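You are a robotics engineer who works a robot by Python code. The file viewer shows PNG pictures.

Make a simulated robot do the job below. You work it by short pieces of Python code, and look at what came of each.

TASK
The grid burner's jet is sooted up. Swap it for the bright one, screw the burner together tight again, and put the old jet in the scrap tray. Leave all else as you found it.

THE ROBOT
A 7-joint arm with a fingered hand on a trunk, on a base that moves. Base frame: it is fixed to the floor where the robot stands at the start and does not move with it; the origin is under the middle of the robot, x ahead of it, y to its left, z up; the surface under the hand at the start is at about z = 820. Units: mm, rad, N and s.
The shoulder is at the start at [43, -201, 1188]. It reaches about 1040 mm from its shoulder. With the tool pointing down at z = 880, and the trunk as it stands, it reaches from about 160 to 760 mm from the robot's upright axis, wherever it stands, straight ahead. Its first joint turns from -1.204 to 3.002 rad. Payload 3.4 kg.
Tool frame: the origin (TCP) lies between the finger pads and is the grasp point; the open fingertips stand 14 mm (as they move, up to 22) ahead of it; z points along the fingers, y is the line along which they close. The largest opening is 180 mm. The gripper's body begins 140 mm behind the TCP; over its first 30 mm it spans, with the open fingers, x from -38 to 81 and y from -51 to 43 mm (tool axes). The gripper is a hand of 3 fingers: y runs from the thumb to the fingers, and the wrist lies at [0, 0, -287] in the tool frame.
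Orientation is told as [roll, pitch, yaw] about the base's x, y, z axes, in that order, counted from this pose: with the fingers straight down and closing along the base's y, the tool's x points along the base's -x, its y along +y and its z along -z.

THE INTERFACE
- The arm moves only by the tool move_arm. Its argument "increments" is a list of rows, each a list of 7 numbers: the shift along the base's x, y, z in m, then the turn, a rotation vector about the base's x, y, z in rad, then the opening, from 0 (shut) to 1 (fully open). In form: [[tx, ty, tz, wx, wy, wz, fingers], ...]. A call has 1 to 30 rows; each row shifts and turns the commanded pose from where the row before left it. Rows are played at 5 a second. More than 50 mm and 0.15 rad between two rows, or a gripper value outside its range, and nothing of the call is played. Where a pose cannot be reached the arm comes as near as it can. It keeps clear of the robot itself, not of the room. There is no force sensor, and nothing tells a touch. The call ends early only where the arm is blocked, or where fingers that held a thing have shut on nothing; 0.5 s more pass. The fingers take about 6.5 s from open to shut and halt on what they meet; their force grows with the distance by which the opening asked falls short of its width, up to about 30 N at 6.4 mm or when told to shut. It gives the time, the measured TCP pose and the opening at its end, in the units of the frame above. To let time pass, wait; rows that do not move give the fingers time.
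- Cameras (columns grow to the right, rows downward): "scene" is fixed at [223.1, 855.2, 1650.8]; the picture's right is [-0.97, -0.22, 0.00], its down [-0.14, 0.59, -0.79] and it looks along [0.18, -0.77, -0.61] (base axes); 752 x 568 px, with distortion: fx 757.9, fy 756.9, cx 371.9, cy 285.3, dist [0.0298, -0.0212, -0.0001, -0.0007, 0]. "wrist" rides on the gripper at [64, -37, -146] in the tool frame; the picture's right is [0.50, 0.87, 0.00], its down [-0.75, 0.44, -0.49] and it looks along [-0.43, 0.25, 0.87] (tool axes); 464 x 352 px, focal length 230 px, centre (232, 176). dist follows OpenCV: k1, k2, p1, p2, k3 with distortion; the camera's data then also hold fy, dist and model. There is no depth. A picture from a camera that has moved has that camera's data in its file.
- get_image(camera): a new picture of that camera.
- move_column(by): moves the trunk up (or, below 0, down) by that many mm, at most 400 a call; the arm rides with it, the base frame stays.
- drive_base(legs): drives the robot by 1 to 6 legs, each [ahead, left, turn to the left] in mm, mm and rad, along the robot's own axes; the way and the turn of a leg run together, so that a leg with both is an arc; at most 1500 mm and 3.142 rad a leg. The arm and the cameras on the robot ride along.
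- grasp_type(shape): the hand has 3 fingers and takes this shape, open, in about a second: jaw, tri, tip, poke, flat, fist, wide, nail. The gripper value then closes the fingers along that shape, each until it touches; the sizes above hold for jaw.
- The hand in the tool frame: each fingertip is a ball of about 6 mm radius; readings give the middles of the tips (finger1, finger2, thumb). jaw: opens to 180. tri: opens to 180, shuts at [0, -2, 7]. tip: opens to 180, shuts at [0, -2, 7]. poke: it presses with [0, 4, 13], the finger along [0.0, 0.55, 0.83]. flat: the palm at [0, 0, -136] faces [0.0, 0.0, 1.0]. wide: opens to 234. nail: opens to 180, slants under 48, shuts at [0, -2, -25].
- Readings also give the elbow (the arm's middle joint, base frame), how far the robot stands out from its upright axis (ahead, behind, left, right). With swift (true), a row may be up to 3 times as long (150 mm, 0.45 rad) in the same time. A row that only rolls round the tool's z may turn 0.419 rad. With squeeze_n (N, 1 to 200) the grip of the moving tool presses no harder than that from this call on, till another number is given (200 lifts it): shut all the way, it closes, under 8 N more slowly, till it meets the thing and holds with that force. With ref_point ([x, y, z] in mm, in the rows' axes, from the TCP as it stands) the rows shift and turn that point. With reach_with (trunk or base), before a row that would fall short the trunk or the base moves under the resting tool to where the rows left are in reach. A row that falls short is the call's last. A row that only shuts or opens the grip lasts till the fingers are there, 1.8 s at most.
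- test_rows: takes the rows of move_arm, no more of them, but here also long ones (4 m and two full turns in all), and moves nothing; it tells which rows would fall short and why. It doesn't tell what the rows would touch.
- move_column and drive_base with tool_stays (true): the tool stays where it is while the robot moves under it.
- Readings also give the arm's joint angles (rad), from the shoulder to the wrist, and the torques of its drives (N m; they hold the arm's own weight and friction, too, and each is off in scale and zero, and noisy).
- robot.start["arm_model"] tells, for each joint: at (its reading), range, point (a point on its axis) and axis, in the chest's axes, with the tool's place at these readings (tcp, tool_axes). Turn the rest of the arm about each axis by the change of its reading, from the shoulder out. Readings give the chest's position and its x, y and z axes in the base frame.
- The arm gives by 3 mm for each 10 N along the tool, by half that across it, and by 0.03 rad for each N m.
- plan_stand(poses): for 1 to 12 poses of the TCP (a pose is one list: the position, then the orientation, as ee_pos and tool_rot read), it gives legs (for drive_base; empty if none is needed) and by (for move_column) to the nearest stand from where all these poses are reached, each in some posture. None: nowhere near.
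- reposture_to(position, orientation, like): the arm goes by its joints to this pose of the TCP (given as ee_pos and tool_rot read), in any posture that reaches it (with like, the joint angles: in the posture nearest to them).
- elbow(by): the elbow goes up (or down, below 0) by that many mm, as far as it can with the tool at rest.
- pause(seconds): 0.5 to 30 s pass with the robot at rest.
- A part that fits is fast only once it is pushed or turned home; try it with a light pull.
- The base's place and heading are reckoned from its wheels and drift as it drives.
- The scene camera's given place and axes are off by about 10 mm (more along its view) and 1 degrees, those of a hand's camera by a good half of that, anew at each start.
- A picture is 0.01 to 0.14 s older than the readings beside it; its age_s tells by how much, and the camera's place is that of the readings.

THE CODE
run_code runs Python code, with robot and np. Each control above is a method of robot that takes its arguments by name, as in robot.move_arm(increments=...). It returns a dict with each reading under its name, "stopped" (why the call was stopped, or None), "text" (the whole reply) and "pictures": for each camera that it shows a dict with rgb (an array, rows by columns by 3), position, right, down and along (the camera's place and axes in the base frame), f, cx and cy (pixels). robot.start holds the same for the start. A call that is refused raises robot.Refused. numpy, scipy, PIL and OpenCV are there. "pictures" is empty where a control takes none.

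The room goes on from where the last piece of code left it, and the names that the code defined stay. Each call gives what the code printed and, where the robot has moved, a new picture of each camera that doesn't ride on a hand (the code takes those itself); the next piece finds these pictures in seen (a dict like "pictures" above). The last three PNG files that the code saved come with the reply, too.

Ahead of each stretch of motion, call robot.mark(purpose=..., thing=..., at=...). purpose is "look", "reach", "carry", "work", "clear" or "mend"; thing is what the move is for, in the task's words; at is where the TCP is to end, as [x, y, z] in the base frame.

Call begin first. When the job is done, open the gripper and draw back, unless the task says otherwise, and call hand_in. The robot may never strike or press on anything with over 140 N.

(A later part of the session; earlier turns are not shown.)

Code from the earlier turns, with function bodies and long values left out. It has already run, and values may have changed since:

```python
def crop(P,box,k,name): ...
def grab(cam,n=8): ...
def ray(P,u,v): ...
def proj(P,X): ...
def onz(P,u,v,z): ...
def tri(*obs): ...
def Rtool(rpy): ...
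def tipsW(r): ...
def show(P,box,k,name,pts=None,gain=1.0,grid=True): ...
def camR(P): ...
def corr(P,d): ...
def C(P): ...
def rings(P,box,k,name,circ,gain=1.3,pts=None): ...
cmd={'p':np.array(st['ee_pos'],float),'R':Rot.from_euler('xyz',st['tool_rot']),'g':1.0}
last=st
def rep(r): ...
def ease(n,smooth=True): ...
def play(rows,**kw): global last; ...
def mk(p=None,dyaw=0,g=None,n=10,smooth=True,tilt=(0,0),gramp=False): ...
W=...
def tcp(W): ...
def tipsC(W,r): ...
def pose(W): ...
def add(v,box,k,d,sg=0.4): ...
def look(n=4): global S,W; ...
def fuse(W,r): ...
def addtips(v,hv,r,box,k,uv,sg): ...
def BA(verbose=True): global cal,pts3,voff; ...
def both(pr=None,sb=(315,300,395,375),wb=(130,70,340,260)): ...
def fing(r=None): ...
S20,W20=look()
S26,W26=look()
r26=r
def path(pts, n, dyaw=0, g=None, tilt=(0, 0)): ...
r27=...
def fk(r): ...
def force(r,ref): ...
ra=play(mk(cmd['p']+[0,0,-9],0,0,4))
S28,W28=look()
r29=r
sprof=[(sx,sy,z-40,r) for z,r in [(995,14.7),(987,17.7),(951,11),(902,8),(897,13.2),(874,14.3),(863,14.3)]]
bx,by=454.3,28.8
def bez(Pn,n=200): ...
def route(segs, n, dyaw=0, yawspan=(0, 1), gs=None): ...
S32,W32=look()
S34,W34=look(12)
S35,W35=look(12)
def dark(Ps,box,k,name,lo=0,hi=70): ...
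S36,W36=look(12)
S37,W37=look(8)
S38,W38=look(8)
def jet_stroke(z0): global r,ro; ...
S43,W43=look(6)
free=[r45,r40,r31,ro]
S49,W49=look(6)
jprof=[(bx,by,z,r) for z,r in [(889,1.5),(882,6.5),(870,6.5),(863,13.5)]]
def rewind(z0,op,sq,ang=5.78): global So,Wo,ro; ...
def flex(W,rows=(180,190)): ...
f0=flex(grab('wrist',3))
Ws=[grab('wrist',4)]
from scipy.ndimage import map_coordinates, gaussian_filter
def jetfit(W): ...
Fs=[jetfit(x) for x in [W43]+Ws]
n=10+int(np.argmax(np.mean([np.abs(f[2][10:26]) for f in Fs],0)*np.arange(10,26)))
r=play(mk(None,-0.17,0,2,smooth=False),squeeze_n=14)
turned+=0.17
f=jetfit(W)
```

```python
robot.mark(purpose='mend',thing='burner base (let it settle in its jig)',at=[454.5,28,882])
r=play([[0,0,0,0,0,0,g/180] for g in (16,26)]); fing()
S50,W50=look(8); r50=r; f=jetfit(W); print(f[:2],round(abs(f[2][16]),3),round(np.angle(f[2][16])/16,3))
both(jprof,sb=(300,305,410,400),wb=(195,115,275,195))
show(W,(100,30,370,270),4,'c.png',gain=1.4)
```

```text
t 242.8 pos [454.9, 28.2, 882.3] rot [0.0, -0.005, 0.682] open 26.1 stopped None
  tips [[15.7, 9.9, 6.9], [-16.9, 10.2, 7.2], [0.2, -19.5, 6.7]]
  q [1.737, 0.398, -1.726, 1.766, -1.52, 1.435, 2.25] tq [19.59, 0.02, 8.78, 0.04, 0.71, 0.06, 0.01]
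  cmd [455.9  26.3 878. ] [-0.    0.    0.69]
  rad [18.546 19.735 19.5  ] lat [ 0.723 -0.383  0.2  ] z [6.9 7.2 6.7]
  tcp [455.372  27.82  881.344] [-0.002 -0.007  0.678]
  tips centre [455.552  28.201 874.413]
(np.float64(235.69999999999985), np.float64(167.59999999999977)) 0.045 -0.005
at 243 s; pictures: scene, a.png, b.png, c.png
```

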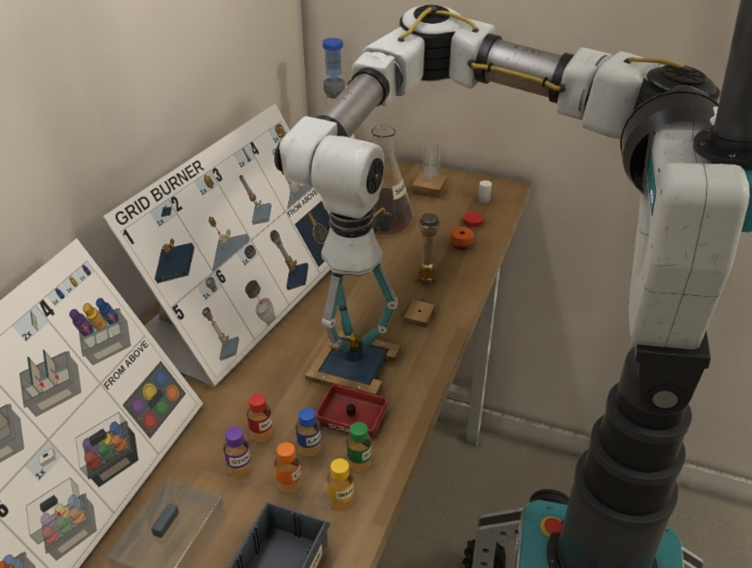

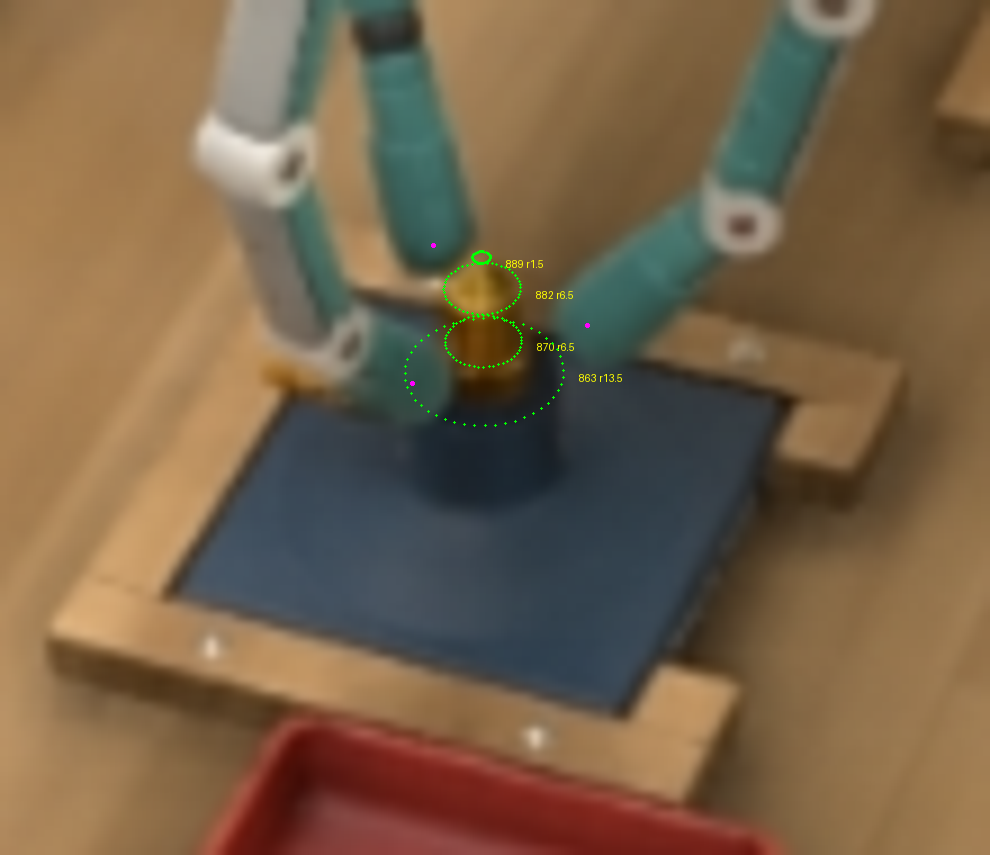

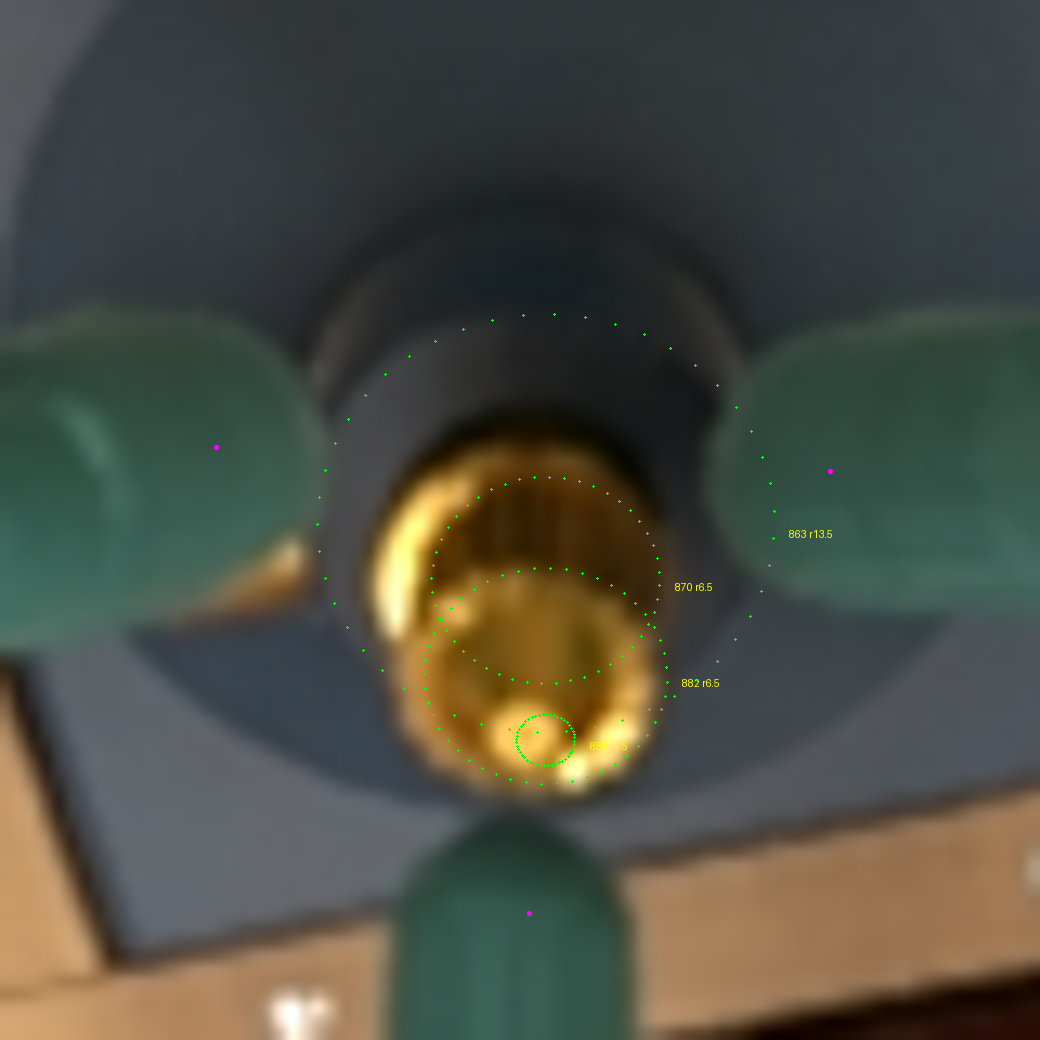

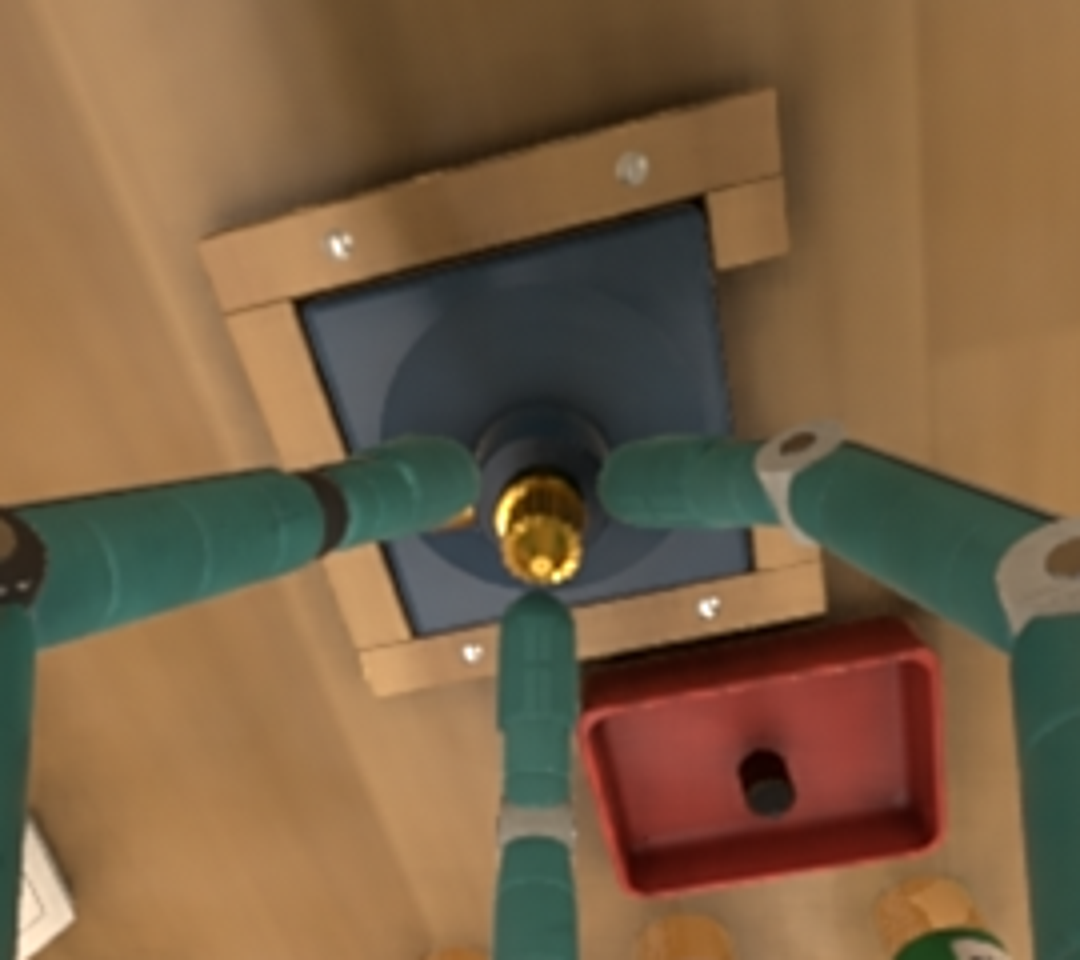

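```python
robot.mark(purpose='reach',thing='knurled ring of the burner barrel',at=[382.7,-216.7,837.5])
rows,Q=route([[(455.9,26.3,905)],[(455.9,26.3,1010),(384,-218,1045),(384,-218,985)]],30,4.36,(0.0,1.0),[(0.03,58)])
print(Q[::3])
r=play(rows); fing()
S51,W51=look(6);r51=r
both(sprof,sb=(375,165,485,315),wb=(150,80,320,250))
rings(S,(325,325,380,370),20,'c.png',jprof,1.5)
```

```text
[[ 455.9     26.3    878.   ]
 [ 455.9     26.3    895.006]
 [ 455.143   23.729  923.27 ]
 [ 449.749    5.401  954.75 ]
 [ 440.1    -27.384  980.461]
 [ 428.257  -67.624  998.697]
 [ 415.728 -110.197 1009.875]
 [ 403.682 -151.126 1014.21 ]
 [ 393.242 -186.597 1011.325]
 [ 385.953 -211.365  999.975]
 [ 384.    -218.     985.   ]]
t 249.4 pos [384.1, -216.8, 988.2] rot [-0.003, 0.004, -1.243] open 57.5 stopped None
  tips [[29.7, 17.8, 7.5], [-30.3, 17.6, 7.5], [0.4, -34.3, 7.4]]
  q [1.707, 1.108, -1.382, 2.154, -1.415, 1.761, -2.407] tq [12.88, -0.25, 7.52, -1.09, 0.68, 0.04, 0.06]
  cmd [ 384. -218.  985.] [-0.     0.    -1.233]
  rad [34.62 35.04 34.3 ] lat [ 0.565 -0.092  0.4  ] z [7.5 7.5 7.4]
  tcp [ 383.861 -215.906  989.377] [-0.001  0.003 -1.241]
  tips centre [ 384.217 -215.831  981.91 ]
at 249 s; pictures: scene, a.png, b.png, c.png
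```

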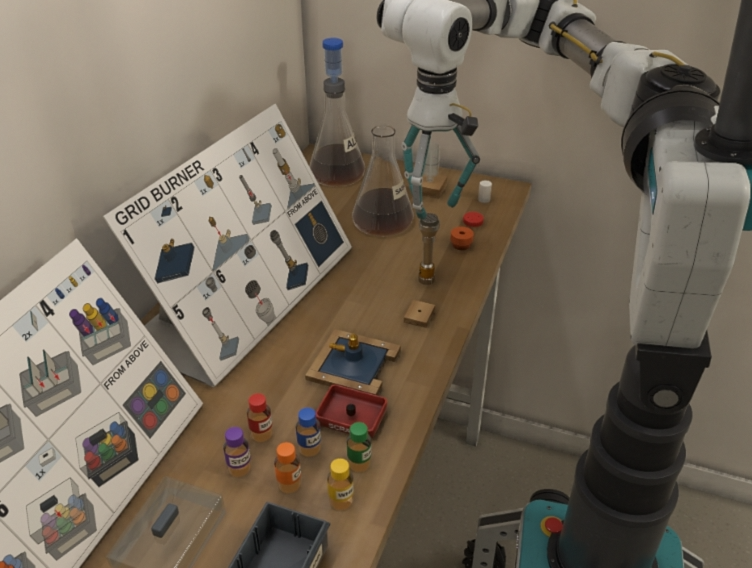

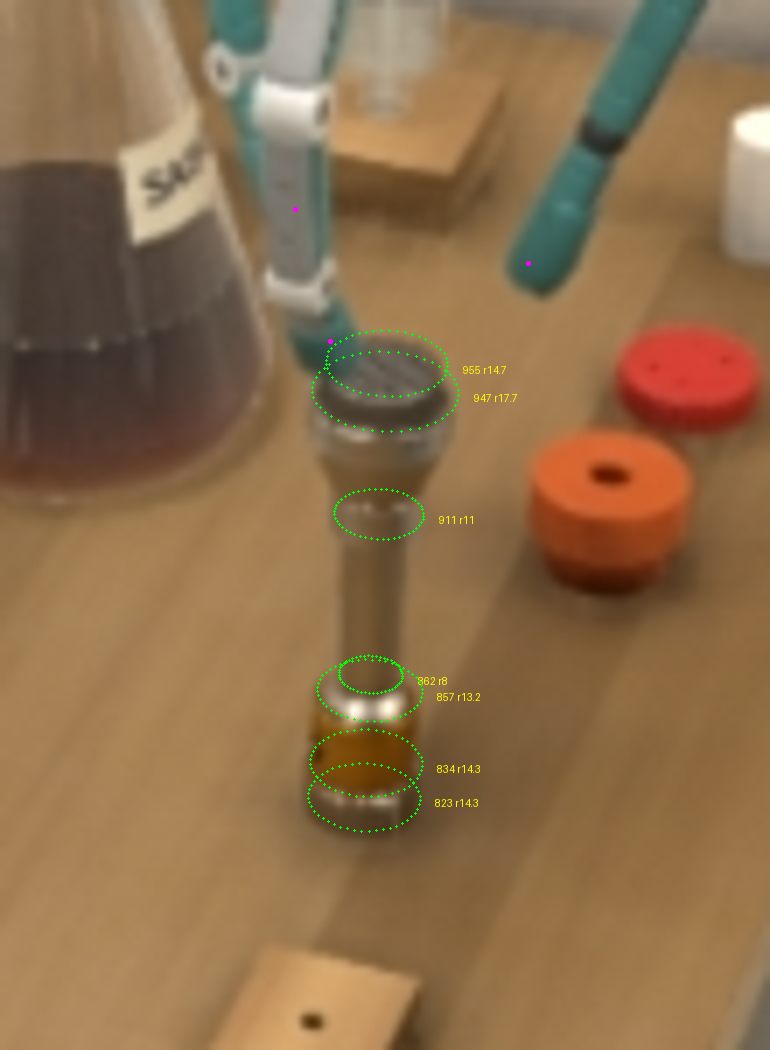

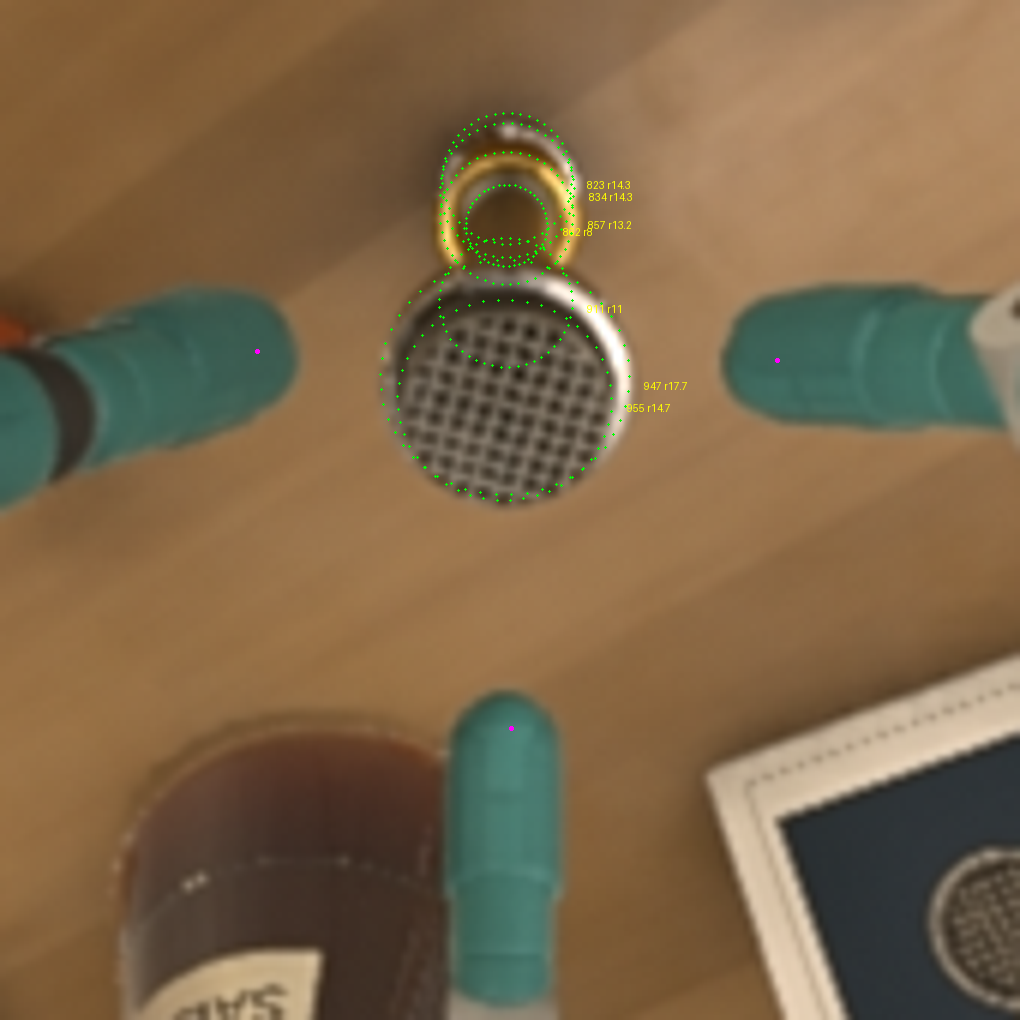

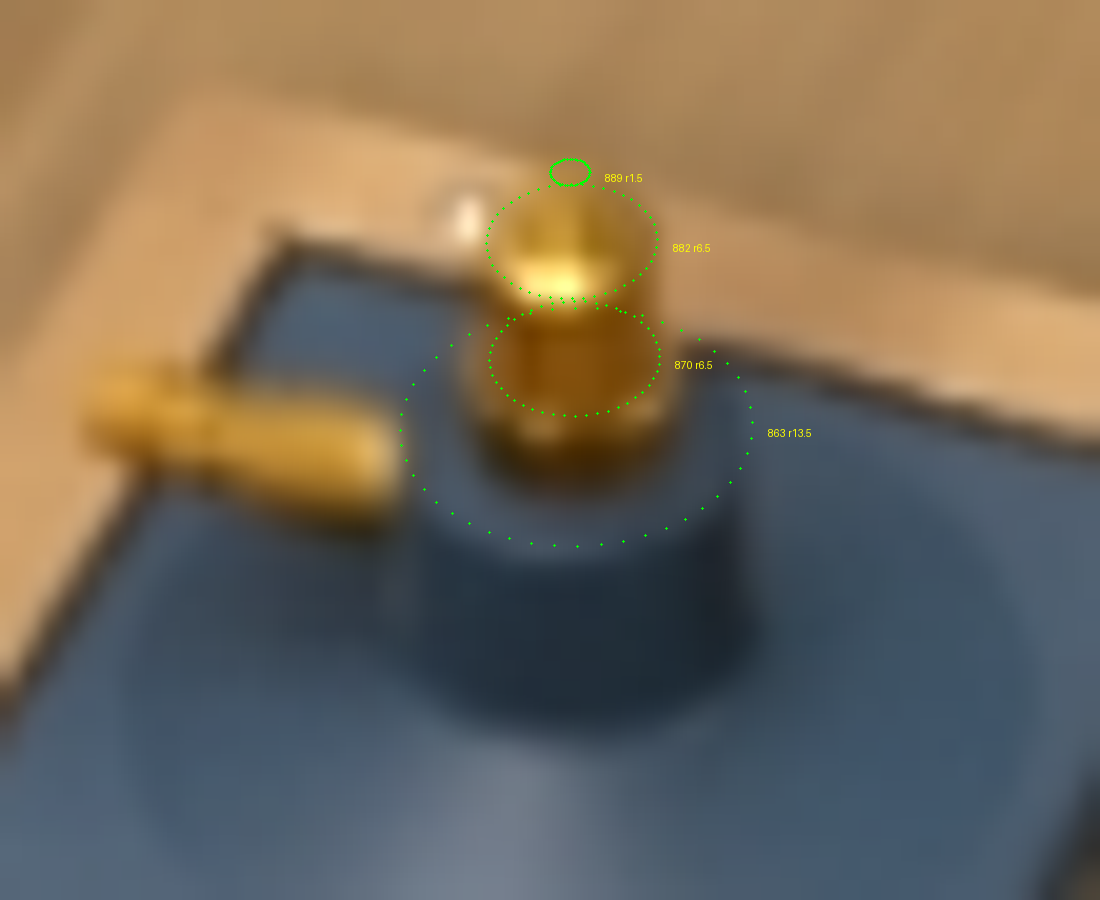

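```python
rows,Q=route([[(383.4,-218.5,834.3)]],16,0,(0,1),[(0.5,35)])
r=play(rows); fing(); force(r,[r27,ra,r29])
S52,W52=look(6);r52=r
sx,sy=383.2,-217
both([(sx,sy,834,14.3),(sx,sy,823,14.3)],sb=(385,225,465,305),wb=(130,70,340,290))
dark([W20,W52,W28],(190,110,280,270),5,'c.png',0,170)
```

```text
t 252.9 pos [383.1, -216.4, 837.4] rot [-0.003, 0.004, -1.243] open 35.8 stopped None
  tips [[19.0, 12.0, 6.5], [-20.7, 12.3, 7.2], [-0.1, -23.5, 7.0]]
  q [1.461, 1.129, -1.531, 2.173, -1.71, 1.515, -2.423] tq [12.58, 2.3, 7.41, 0.89, 0.64, -0.03, 0.03]
  cmd [ 383.4 -218.5  834.3] [-0.     0.    -1.233]
  rad [22.454 24.076 23.5  ] lat [ 0.892 -0.302 -0.1  ] z [6.5 7.2 7. ]
  force by hand [ 0.281 -0.275 -1.807]
  tcp [ 382.962 -215.624  837.615] [-0.001  0.001 -1.243]
  tips centre [ 383.399 -216.104  830.714]
at 253 s; pictures: scene, a.png, b.png, c.png
```

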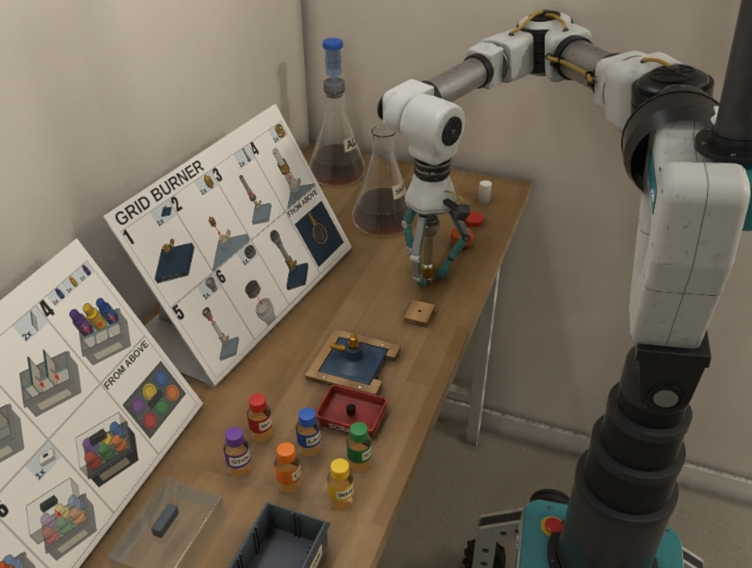

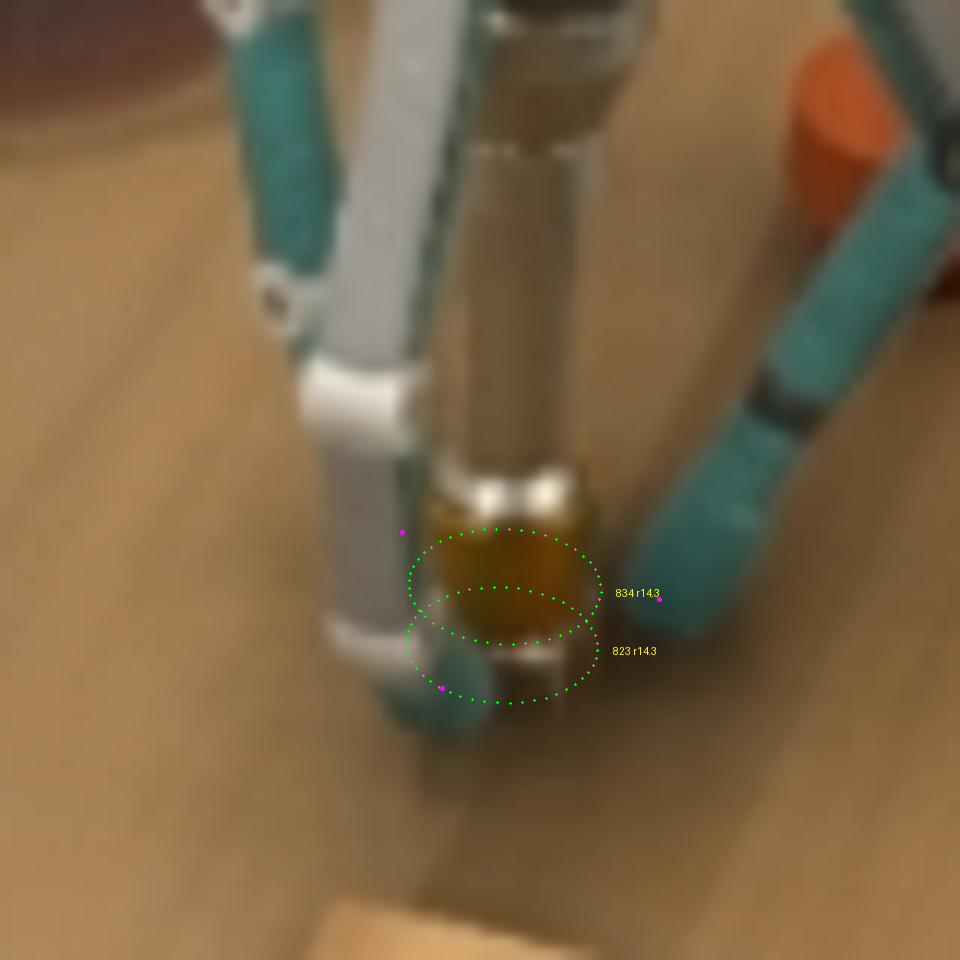

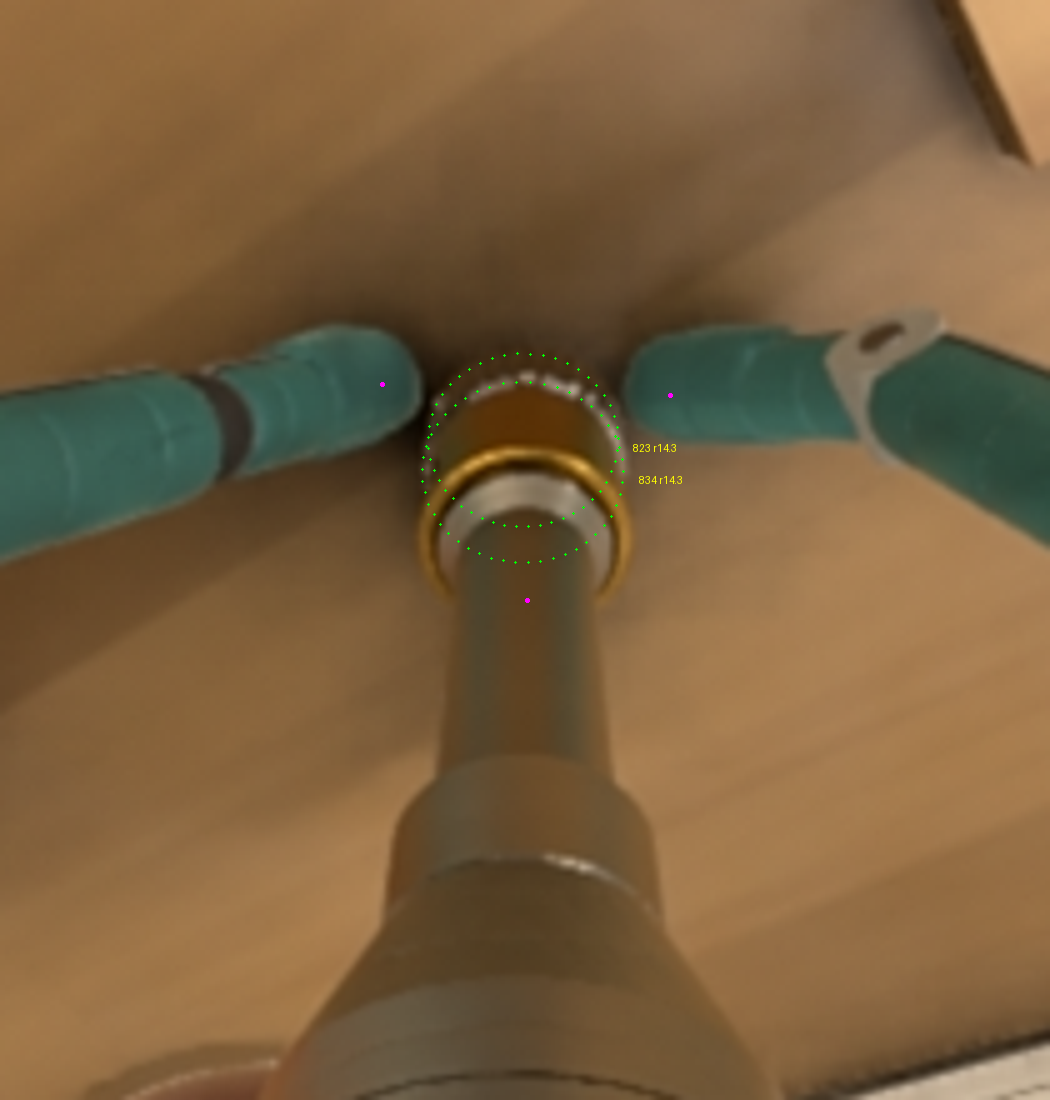

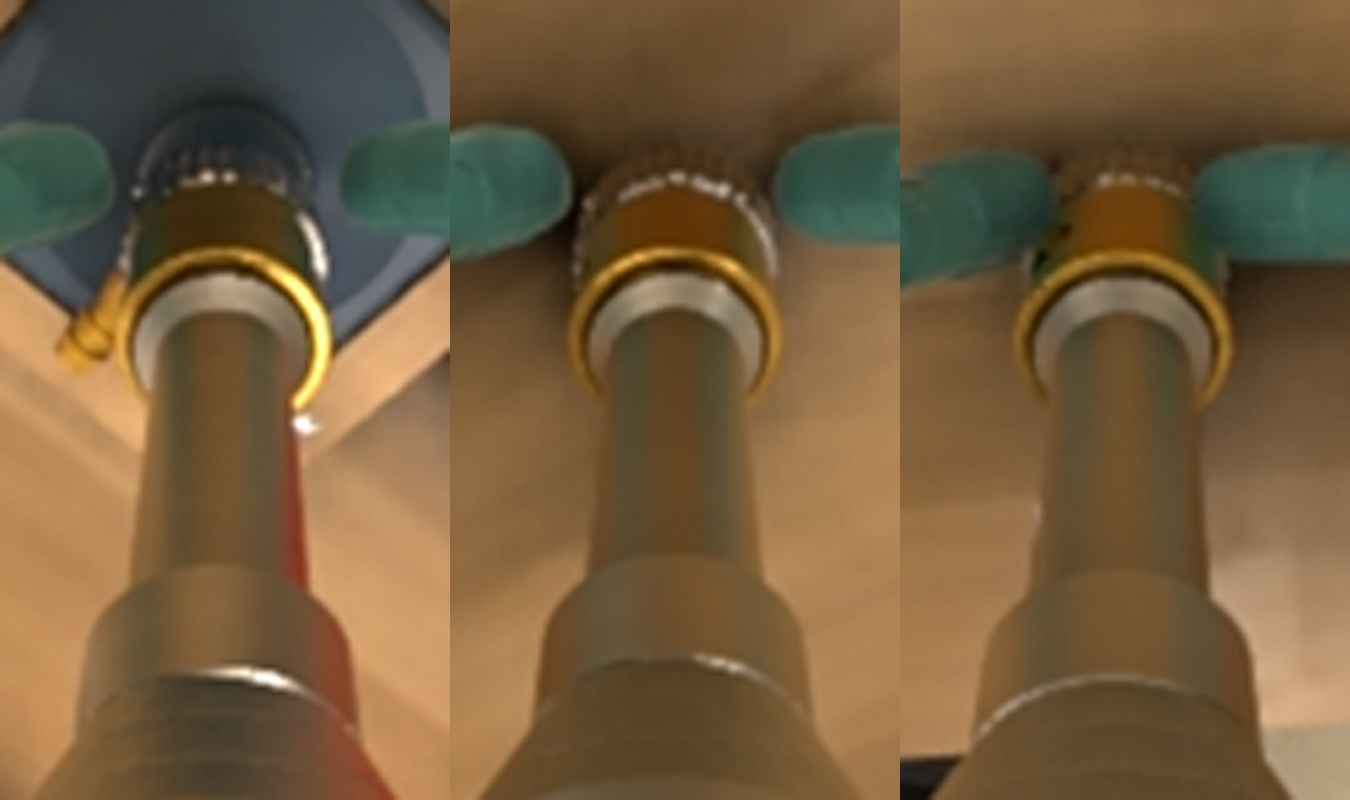

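```python
r=play([[0,0,-0.0008,0,0,0,0],[0,0,0,0,0,0,0],[0,0,0,0,0,0,0]],squeeze_n=10); a,l,z=fing(); force(r,[r27,ra,r29])
S53,W53=look(4);r53=r
robot.mark(purpose='carry',thing='burner barrel back onto the base',at=[454.6,29,881.5])
if np.abs(l).max()<2 and a.min()>16:
    r=play(mk(cmd['p']+[0,0,15],0,0,4)); fing()
S54,W54=look(4);r54=r
both([],sb=(375,185,485,315),wb=(130,70,340,290))
dark([W26,W53,W54],(190,110,280,270),5,'c.png',0,170)
```

```text
t 254.3 pos [383.3, -216.8, 836.8] rot [-0.003, 0.004, -1.245] open 26.3 stopped None
  tips [[14.8, 9.6, 7.3], [-16.0, 8.7, 6.9], [0.0, -17.8, 7.7]]
  q [1.459, 1.127, -1.532, 2.173, -1.714, 1.511, -2.421] tq [12.13, 3.06, 7.82, 1.51, 0.85, 0.2, -0.01]
  cmd [ 383.4 -218.5  833.5] [-0.     0.    -1.233]
  rad [17.617 18.206 17.8  ] lat [0.914 0.466 0.   ] z [7.3 6.9 7.7]
  force by hand [-0.557 -0.835 -0.436]
  tcp [ 382.277 -215.901  836.314] [-0.001  0.001 -1.243]
  tips centre [ 382.556 -216.222  829.013]
t 255.7 pos [383.5, -216.2, 851.4] rot [-0.003, 0.004, -1.245] open 25.7 stopped None
  tips [[14.8, 9.6, 7.3], [-16.4, 10.0, 7.6], [0.4, -17.0, 6.1]]
  q [1.48, 1.131, -1.513, 2.18, -1.686, 1.538, -2.419] tq [13.64, 3.31, 7.72, 0.77, 0.96, 0.2, 0.13]
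  cmd [ 383.4 -218.5  848.5] [-0.     0.    -1.233]
  rad [17.617 19.202 17.   ] lat [ 0.914 -0.46   0.4  ] z [7.3 7.6 6.1]
  tcp [ 383.656 -215.643  850.653] [-0.001  0.002 -1.243]
  tips centre [ 384.596 -215.732  843.652]
at 256 s; pictures: scene, a.png, b.png, c.png
```

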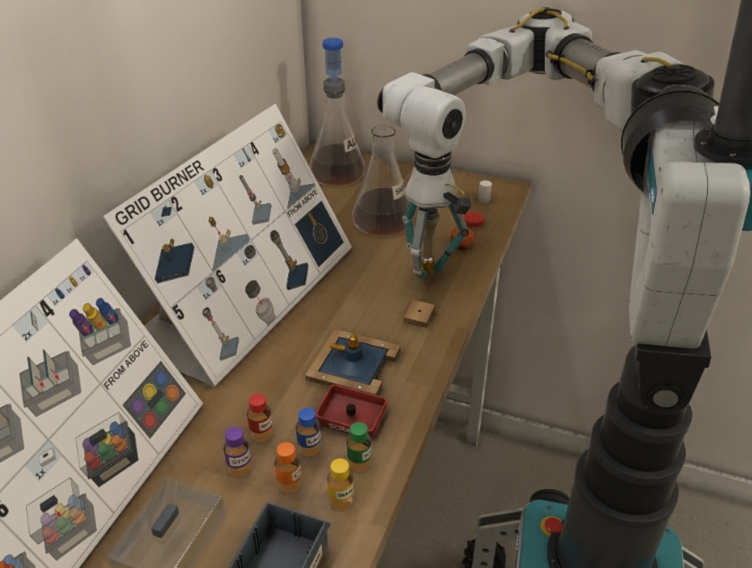

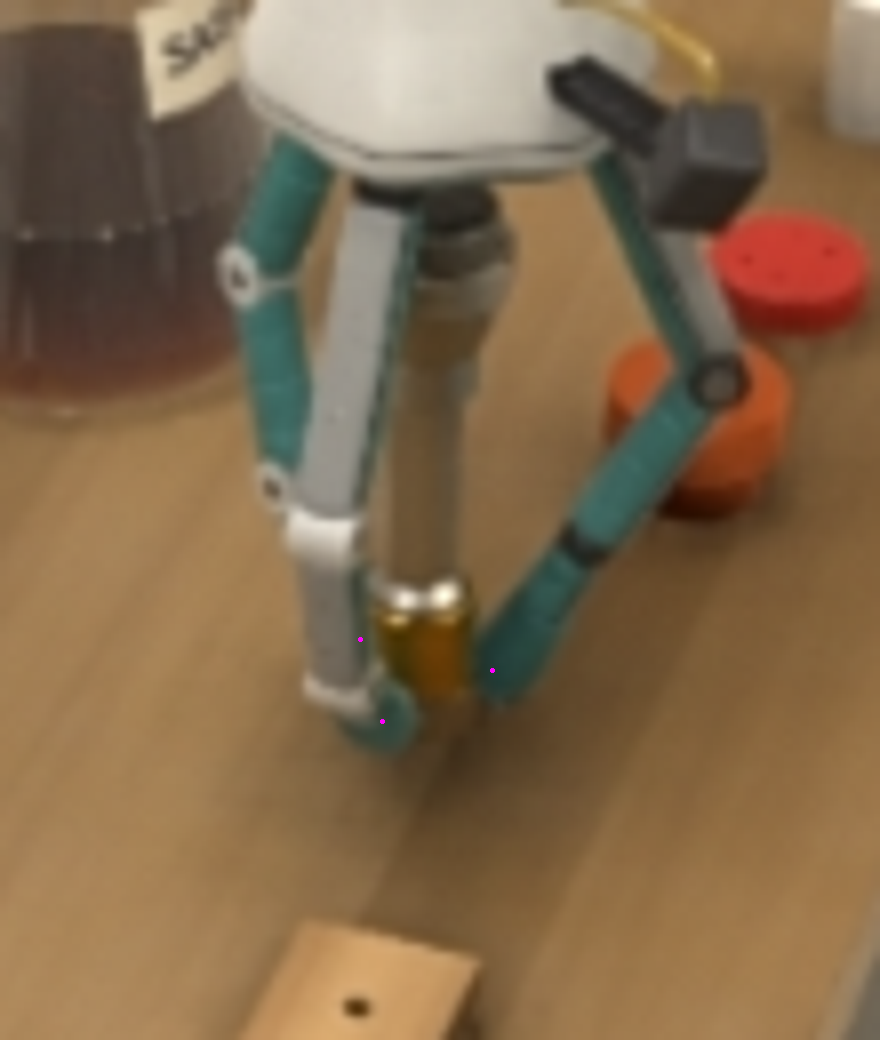

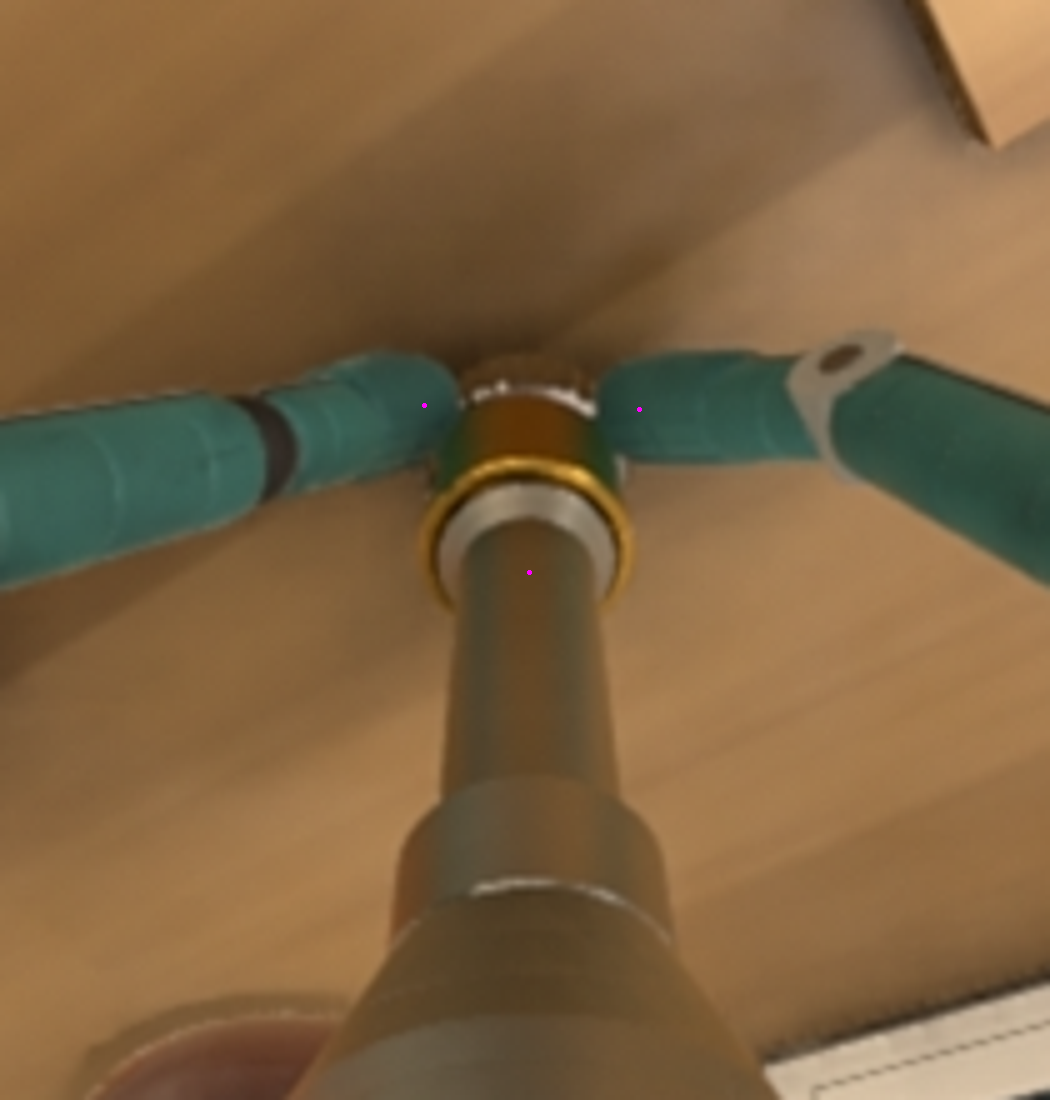

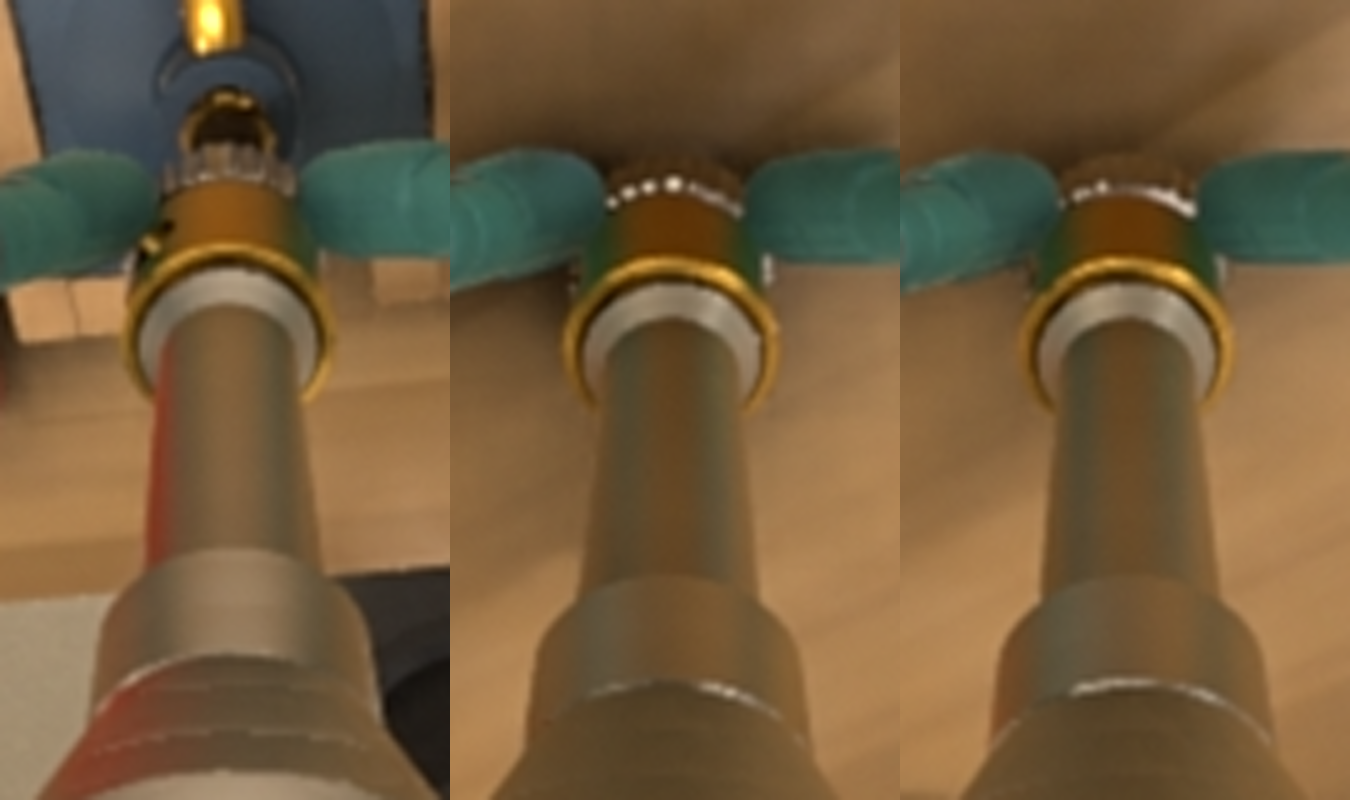

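```python
rows,Q=route([[(383.4,-218.5,935),(455.4,27.3,960),(455.4,27.3,905)]],26,-0.59,(0.15,0.85))
r=play(rows); fing()
S55,W55=look(8);r55=r
bx,by=454.6,29.2
both([(bx,by,863,13.5),(bx,by,870,8),(bx,by,last['ee_pos'][2]-13,14.3),(bx,by,last['ee_pos'][2]-13+88,11)],sb=(315,270,395,365),wb=(170,90,300,270))
rings(fuse(W26,r26),(170,90,300,270),8,'c.png',[(bx,by,863,13.5),(bx,by,870,8),(bx,by,928-13.5,14.3),(bx,by,928-13.5+88,11)],1.4)
```

```text
t 261.4 pos [454.8, 30.7, 909.2] rot [-0.004, -0.001, -1.828] open 25.8 stopped None
  tips [[15.1, 10.2, 7.7], [-16.4, 10.0, 7.6], [0.4, -17.0, 6.1]]
  q [1.607, 0.396, -1.496, 1.758, -1.597, 1.639, -1.525] tq [20.83, 0.56, 9.26, 0.5, 0.69, 0.0, 0.1]
  cmd [455.4  27.3 905. ] [-0.     0.    -1.823]
  rad [18.177 19.202 17.   ] lat [ 1.283 -0.46   0.4  ] z [7.7 7.6 6.1]
  tcp [454.126  28.904 908.004] [-0.003 -0.002 -1.831]
  tips centre [455.056  28.333 900.868]
at 261 s; pictures: scene, a.png, b.png, c.png
```

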